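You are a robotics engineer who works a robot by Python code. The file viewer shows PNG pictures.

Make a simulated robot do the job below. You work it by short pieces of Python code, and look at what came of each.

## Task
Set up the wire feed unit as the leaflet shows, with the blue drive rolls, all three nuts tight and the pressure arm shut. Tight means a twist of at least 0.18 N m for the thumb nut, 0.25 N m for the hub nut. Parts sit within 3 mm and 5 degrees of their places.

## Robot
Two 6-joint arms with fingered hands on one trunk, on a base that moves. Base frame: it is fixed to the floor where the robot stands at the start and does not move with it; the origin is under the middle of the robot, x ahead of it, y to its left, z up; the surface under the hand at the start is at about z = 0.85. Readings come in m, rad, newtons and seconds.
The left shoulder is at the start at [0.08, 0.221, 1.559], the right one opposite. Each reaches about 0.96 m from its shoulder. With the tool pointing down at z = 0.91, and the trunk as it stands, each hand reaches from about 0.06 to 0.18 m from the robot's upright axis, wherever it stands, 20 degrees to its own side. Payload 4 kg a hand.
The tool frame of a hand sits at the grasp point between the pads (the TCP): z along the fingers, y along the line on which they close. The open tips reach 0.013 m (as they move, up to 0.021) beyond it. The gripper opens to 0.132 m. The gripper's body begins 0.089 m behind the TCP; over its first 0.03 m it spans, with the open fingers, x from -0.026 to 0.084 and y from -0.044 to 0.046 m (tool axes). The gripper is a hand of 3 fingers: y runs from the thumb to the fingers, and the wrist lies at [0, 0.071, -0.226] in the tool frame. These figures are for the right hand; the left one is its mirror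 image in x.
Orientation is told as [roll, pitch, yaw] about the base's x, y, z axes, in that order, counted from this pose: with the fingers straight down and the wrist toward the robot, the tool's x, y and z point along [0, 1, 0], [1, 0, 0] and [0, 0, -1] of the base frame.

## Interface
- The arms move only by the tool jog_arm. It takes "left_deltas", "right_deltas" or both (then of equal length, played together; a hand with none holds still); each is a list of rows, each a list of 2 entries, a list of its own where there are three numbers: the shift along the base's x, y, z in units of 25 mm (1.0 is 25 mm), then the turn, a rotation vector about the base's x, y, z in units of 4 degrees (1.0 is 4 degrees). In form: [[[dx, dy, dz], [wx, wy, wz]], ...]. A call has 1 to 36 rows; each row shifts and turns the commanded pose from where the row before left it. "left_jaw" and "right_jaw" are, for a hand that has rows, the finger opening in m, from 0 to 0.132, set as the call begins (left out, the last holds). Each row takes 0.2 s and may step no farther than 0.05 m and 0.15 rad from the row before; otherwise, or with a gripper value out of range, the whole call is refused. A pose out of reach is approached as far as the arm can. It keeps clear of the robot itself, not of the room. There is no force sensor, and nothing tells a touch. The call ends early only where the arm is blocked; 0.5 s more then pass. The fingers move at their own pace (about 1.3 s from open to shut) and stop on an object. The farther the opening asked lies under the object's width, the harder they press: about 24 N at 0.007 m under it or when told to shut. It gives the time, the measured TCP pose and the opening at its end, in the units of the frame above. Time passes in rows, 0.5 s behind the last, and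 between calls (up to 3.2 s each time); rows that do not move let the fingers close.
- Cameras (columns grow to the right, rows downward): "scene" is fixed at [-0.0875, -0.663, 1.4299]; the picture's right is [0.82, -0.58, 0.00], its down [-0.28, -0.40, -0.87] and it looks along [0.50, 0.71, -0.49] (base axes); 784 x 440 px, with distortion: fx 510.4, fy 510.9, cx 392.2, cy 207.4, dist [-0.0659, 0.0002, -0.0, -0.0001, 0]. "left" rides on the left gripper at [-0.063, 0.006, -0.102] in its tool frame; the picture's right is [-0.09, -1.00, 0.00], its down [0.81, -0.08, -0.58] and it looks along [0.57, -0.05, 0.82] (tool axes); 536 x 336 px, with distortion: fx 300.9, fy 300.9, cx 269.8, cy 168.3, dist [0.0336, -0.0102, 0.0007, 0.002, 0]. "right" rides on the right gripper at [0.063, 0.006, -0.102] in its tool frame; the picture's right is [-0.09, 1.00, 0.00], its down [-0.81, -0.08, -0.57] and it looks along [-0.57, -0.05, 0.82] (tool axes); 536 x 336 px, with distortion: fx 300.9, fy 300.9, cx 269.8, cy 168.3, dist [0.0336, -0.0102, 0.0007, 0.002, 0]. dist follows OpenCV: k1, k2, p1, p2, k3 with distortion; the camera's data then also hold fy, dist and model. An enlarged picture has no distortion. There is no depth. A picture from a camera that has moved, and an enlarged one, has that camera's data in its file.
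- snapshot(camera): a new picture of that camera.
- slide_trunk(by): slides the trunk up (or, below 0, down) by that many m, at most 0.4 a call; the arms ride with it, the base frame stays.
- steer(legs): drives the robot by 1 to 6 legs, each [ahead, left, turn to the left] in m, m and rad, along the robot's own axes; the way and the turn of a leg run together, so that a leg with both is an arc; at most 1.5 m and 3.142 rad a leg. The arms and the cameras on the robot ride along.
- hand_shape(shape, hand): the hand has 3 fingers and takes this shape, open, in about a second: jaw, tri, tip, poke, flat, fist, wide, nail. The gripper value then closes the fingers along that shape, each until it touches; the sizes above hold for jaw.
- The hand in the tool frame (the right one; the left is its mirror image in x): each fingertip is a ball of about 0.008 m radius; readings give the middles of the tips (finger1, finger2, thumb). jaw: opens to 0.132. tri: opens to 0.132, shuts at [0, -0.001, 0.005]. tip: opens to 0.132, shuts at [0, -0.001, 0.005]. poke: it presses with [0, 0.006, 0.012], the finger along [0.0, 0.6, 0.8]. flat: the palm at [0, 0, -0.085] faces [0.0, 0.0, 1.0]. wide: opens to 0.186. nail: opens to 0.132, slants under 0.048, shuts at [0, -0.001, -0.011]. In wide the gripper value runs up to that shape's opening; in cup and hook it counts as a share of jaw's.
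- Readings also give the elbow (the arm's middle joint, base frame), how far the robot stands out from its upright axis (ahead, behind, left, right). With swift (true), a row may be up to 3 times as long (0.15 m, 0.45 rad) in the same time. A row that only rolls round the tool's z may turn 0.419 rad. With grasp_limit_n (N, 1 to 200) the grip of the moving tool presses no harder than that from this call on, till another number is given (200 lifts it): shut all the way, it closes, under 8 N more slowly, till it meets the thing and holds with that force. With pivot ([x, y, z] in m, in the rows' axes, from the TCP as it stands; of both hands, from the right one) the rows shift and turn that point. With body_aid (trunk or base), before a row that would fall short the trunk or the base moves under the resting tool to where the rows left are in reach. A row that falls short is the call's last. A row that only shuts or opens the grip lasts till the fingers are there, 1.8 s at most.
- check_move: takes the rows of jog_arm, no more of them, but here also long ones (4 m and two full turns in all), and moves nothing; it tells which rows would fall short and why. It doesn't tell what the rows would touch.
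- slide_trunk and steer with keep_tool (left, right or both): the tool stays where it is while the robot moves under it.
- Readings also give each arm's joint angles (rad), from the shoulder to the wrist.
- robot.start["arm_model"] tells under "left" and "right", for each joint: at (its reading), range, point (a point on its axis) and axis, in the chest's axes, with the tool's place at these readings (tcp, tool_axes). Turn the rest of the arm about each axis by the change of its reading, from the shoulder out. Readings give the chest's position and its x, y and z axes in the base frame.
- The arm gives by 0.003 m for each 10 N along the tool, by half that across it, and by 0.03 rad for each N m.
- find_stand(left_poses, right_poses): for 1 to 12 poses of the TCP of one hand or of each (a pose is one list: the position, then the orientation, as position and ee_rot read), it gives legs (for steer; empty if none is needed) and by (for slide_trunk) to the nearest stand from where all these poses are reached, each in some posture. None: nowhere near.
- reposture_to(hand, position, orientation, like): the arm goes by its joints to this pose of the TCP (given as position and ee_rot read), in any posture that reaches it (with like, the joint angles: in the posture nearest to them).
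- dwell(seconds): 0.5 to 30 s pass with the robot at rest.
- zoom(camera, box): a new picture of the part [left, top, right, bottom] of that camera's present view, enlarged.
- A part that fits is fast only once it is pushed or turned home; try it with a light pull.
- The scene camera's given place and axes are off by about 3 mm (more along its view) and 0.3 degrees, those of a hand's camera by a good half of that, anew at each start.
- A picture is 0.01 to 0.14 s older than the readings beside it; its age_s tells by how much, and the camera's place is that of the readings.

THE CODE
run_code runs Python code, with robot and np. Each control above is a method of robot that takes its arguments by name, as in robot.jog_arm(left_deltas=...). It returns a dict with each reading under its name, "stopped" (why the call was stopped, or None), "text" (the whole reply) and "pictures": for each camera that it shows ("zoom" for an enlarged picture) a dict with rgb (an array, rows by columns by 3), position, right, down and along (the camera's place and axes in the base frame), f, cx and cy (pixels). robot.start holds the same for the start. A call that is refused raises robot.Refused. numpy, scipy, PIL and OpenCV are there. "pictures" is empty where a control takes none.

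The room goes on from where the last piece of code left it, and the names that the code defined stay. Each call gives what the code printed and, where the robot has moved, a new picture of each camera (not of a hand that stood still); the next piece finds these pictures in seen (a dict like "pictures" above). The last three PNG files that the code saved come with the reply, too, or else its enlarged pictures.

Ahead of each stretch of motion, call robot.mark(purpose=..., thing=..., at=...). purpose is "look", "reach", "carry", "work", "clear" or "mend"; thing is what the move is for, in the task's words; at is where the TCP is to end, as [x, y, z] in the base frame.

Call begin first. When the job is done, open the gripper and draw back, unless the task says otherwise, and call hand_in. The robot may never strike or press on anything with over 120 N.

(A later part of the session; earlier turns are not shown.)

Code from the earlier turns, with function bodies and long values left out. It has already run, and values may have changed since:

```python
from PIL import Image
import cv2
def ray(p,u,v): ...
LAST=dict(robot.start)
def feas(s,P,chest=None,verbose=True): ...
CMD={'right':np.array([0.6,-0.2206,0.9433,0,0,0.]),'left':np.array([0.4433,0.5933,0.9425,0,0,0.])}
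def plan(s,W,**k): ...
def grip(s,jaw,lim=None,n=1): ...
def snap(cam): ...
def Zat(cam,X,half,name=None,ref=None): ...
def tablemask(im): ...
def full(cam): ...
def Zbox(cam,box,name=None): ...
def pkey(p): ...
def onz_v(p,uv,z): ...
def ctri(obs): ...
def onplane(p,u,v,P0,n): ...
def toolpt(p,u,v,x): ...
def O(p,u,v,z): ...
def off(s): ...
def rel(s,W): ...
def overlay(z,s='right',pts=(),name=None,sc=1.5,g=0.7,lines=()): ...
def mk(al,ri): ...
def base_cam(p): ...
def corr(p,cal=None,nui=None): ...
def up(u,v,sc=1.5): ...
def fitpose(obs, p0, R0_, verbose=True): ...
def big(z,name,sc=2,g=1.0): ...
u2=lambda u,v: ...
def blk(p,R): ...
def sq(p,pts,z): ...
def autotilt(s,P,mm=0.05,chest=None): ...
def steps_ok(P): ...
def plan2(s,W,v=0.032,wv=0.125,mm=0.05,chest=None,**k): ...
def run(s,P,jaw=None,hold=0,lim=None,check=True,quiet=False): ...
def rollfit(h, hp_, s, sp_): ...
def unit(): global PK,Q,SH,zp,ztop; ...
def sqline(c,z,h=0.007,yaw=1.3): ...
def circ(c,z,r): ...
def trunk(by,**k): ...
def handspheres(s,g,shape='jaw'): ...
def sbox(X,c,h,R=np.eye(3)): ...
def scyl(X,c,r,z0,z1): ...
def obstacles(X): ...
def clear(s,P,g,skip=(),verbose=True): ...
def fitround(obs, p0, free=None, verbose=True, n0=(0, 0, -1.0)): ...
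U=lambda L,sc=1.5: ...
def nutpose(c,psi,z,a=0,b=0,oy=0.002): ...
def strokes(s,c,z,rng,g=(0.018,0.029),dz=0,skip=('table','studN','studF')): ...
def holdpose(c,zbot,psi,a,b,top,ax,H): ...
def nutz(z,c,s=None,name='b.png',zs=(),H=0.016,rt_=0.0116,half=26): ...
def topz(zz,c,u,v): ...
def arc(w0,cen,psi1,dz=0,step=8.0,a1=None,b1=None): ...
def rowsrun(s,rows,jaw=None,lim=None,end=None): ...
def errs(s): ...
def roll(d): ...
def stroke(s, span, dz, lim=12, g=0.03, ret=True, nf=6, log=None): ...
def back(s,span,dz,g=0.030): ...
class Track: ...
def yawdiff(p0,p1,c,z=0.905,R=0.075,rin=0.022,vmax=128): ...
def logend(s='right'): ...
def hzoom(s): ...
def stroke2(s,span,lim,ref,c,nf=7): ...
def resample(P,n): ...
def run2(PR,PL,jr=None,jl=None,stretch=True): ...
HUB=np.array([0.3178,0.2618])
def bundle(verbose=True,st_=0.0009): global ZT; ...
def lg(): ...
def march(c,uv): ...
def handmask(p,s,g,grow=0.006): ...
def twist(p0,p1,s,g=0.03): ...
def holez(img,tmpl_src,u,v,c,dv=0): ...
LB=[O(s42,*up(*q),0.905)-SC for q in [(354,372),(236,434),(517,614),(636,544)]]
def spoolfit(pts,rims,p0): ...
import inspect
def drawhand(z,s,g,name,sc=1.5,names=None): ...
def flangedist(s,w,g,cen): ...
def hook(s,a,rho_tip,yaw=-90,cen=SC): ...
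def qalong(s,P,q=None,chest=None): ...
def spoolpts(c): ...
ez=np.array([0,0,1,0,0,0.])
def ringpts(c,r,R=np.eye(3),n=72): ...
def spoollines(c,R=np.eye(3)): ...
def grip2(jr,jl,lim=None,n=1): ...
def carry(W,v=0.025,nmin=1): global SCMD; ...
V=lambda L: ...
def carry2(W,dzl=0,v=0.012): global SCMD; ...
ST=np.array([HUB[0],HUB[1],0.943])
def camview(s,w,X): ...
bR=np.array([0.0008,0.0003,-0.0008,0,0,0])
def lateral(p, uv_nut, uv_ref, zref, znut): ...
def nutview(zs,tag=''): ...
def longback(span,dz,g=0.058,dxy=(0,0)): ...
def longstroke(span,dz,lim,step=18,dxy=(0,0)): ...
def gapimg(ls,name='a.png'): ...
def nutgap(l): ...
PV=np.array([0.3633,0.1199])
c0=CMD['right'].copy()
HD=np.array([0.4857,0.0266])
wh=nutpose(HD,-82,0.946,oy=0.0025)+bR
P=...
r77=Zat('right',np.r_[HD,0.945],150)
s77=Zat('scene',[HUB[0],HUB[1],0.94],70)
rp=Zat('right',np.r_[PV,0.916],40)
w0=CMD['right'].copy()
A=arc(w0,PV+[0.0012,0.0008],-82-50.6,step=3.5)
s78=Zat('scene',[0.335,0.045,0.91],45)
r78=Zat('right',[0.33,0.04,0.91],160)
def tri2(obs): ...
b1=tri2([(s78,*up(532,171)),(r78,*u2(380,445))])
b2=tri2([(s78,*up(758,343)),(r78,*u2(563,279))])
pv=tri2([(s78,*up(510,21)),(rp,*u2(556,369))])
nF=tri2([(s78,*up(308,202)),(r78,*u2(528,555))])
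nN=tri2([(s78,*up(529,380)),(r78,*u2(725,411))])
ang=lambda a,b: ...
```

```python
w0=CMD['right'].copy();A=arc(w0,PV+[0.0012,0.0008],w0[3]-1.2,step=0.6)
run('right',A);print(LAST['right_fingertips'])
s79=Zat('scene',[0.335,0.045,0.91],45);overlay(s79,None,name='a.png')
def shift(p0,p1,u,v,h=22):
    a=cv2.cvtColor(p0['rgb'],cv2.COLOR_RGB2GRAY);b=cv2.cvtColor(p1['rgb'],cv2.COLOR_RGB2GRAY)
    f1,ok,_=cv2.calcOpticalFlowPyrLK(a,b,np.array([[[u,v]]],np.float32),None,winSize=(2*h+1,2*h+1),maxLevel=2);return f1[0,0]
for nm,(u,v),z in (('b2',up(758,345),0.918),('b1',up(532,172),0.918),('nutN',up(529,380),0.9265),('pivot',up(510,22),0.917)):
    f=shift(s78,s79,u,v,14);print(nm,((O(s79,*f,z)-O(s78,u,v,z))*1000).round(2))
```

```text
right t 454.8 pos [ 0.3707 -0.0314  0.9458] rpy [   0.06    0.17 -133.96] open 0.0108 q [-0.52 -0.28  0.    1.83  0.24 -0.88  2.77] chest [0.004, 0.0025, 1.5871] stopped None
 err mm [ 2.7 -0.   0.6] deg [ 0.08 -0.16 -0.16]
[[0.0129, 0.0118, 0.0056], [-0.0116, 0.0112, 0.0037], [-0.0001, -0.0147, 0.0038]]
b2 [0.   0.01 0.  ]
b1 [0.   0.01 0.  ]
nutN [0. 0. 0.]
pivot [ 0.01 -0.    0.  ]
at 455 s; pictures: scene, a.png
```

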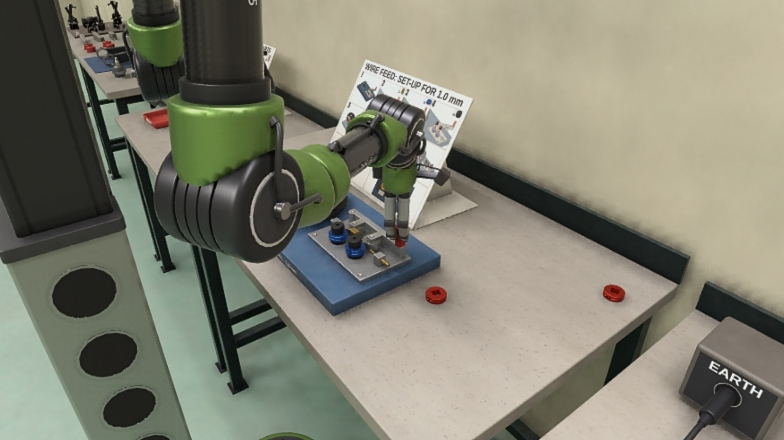

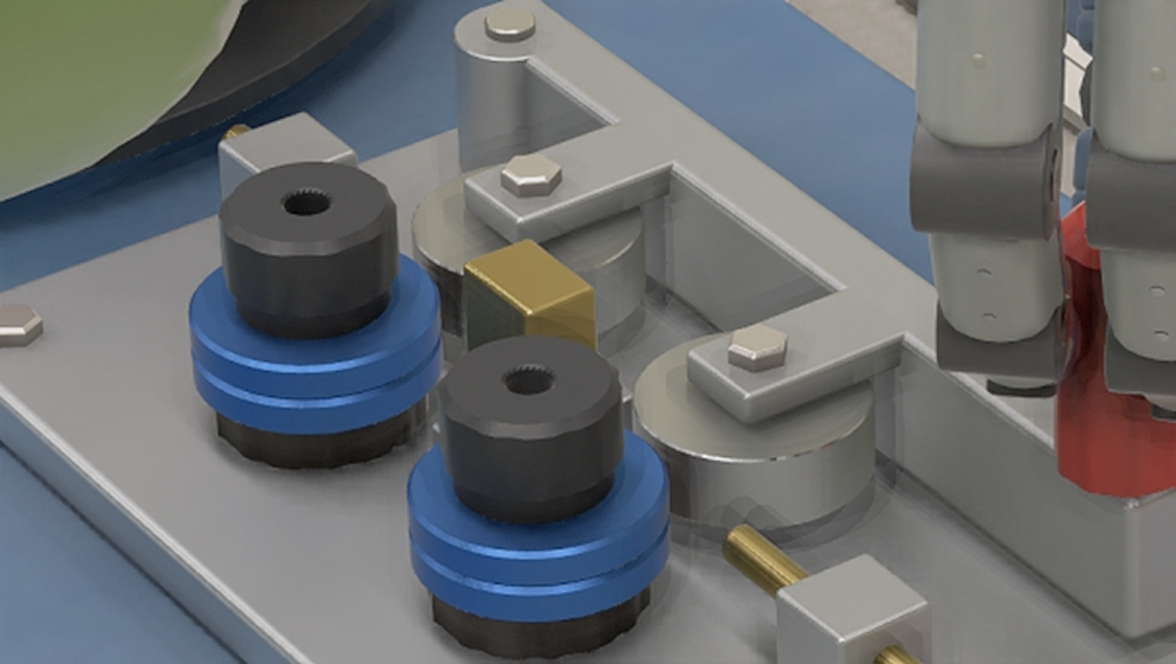

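```python
c0=CMD['right'].copy()
P=plan('right',[c0+ez*0.04+[0.002,0,0,0,0,0],[0.385,-0.09,1.03,-126],[0.40,-0.17,1.05,-118]],v=0.026)
feas('right',P)
robot.mark(purpose='clear',thing='pressure arm',at=[float(x) for x in P[-1][:3]])
grip('right',0.06,200)
run('right',P)
robot.dwell(seconds=1.0)
s80=Zat('scene',[0.335,0.045,0.91],45);overlay(s80,None,name='a.png')
for nm,(u,v),z in (('b2',up(758,345),0.918),('nutN',up(529,380),0.9265)):
    f=shift(s79,s80,u,v,14);print(nm,((O(s80,*f,z)-O(s79,u,v,z))*1000).round(2))
l80=Zat('left',[HUB[0],HUB[1],0.95],75);overlay(l80,None,name='b.png',sc=2)
p=snap('scene');Image.fromarray(cv2.resize(p['rgb'],None,fx=1.8,fy=1.8,interpolation=cv2.INTER_CUBIC)).save('c.png')
```

```text
n 10 margins [0.23, 0.22, 0.21, 0.24, 0.36, 0.5, 0.48, 0.47, 0.46, 0.46, 0.47] q_end [ 0.04 -0.24  0.    2.1   0.62 -1.53  2.1 ]
right t 456.3 pos [ 0.3668 -0.0321  0.9463] rpy [  -0.17   -0.11 -133.79] open 0.0602 q [-0.52 -0.28  0.    1.83  0.24 -0.89  2.77] chest [0.0002, 0.002, 1.5872] stopped None
 tips [[0.0121, 0.0382, 0.005], [-0.0123, 0.0364, 0.005], [0.0, -0.0402, 0.0046]]
right t 458.9 pos [ 0.3985 -0.1713  1.0515] rpy [  -0.17   -0.11 -117.86] open 0.06 q [ 0.05 -0.24  0.    2.11  0.62 -1.53  2.09] chest [0.0006, 0.0017, 1.5872] stopped None
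 err mm [-1.5 -1.3  1.5] deg [-0.02  0.21  0.14]
b2 [ 0.03 -0.15  0.  ]
nutN [0.01 0.   0.  ]
at 460 s; pictures: scene, right, a.png, b.png, c.png
```

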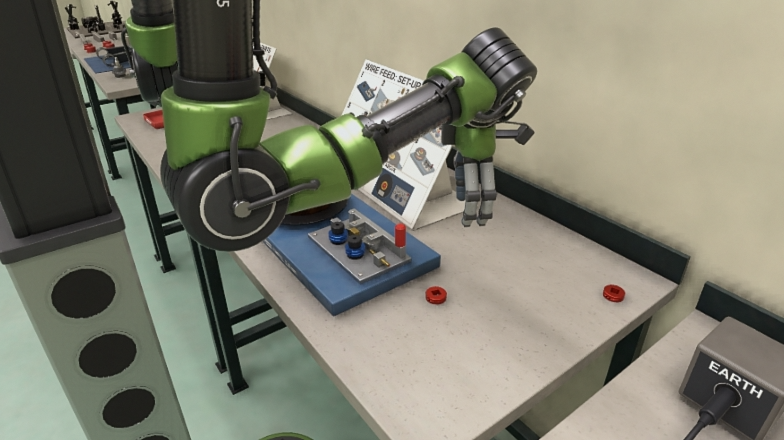

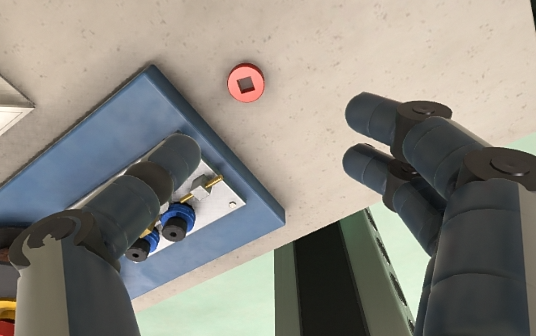

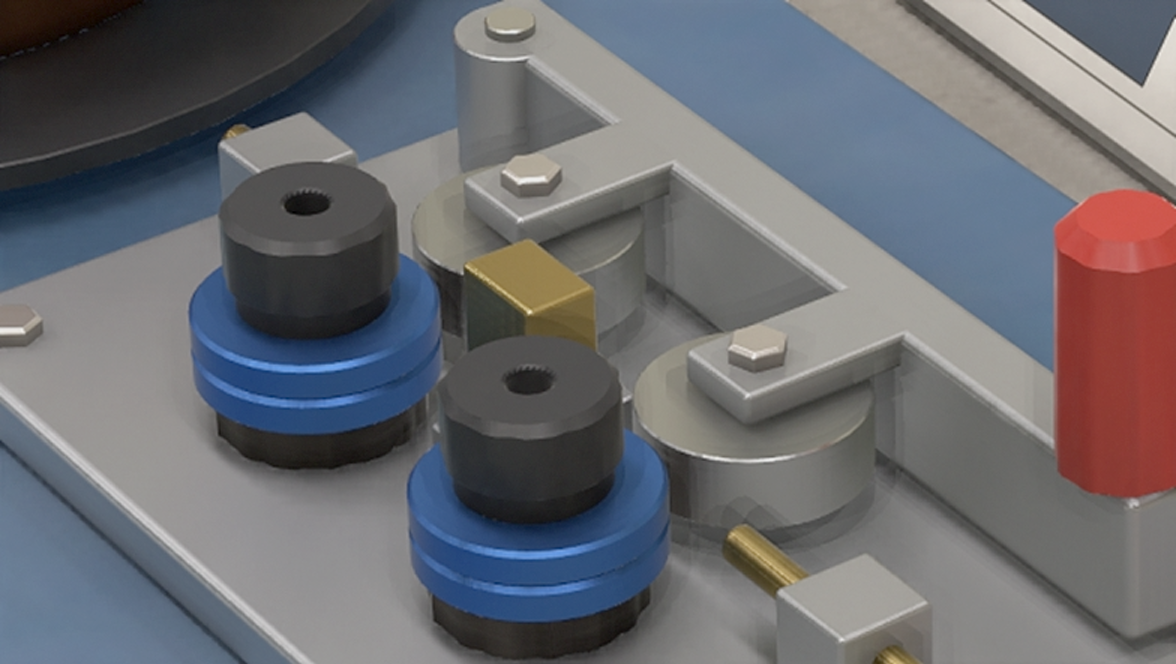

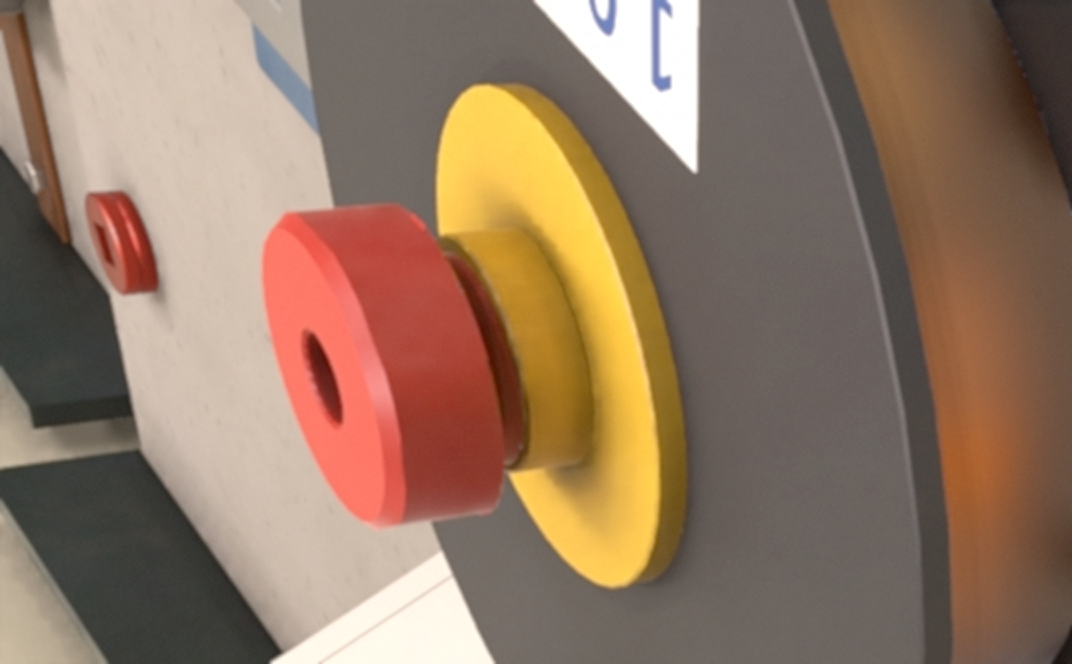

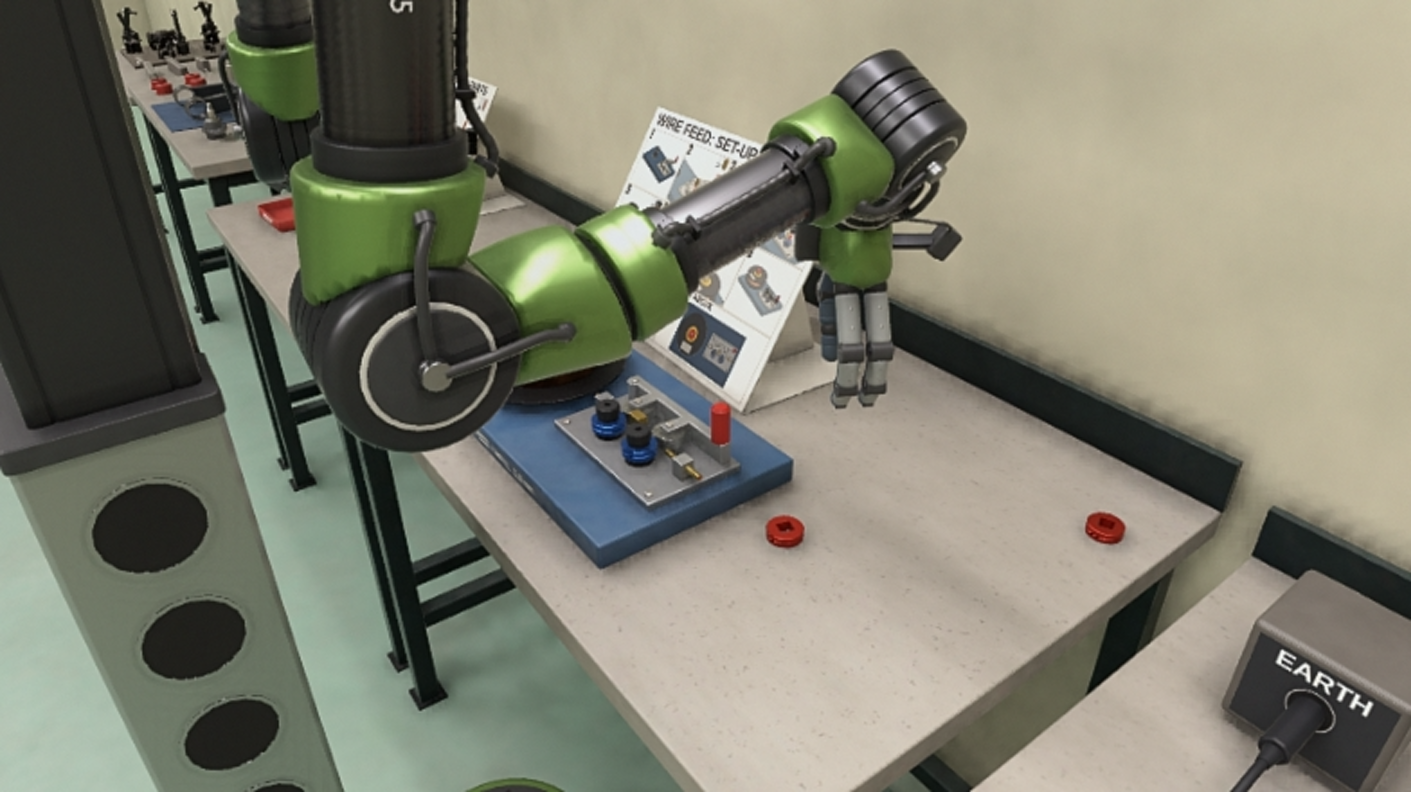

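```python
pts=[(s77,*up(u,v),m) for (u,v),m in zip([(374,320),(241,356),(361,469),(497,429)],LB)]
rims=[(s77,U([(210,370),(240,300),(330,232),(430,194),(990,310),(970,368),(880,432),(720,490),(560,510),(400,500),(270,455)]),0.0997,0)]
spoolfit(pts,rims,ST)
p0=robot.start['pictures']['scene']['rgb'];p1=snap('scene')['rgb']
def reds(im):
    f=im.astype(float);m=((f[...,0]>2.2*f[...,1])&(f[...,0]>70)).astype(np.uint8);n,_,st,c=cv2.connectedComponentsWithStats(m)
    return [(c[i].round(1).tolist(),int(st[i,4])) for i in range(1,n) if st[i,4]>80 and c[i][0]>380]
print(reds(p0));print(reds(p1))
Image.fromarray(np.vstack([p0,p1])).save('a.png')
```

```text
top [0.3144 0.2551 0.9475] rot [-0.03 -0.72 -2.81] bottom centre [0.3151 0.2551 0.8925] lowest 0.8912 rms 0.4
[([428.8, 203.7], 156), ([613.4, 293.1], 276), ([435.7, 295.1], 277), ([553.6, 332.9], 546)]
[([400.0, 235.0], 195), ([613.4, 293.1], 273), ([435.6, 295.0], 277)]
at 460 s; pictures: a.png
```

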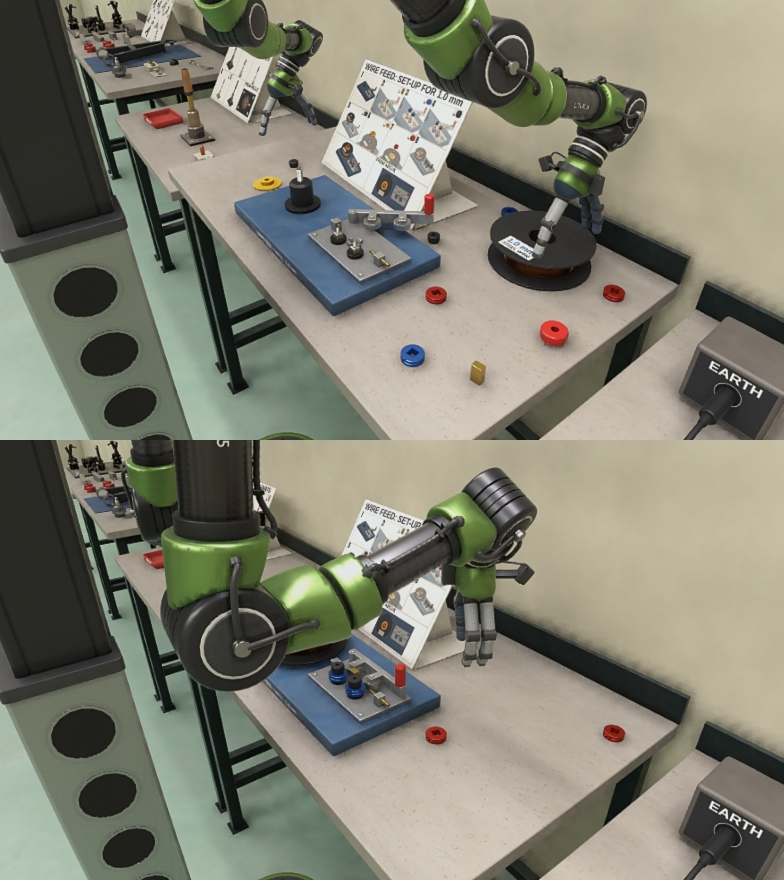

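Request:
hand_in()

```text
Handed in.
```

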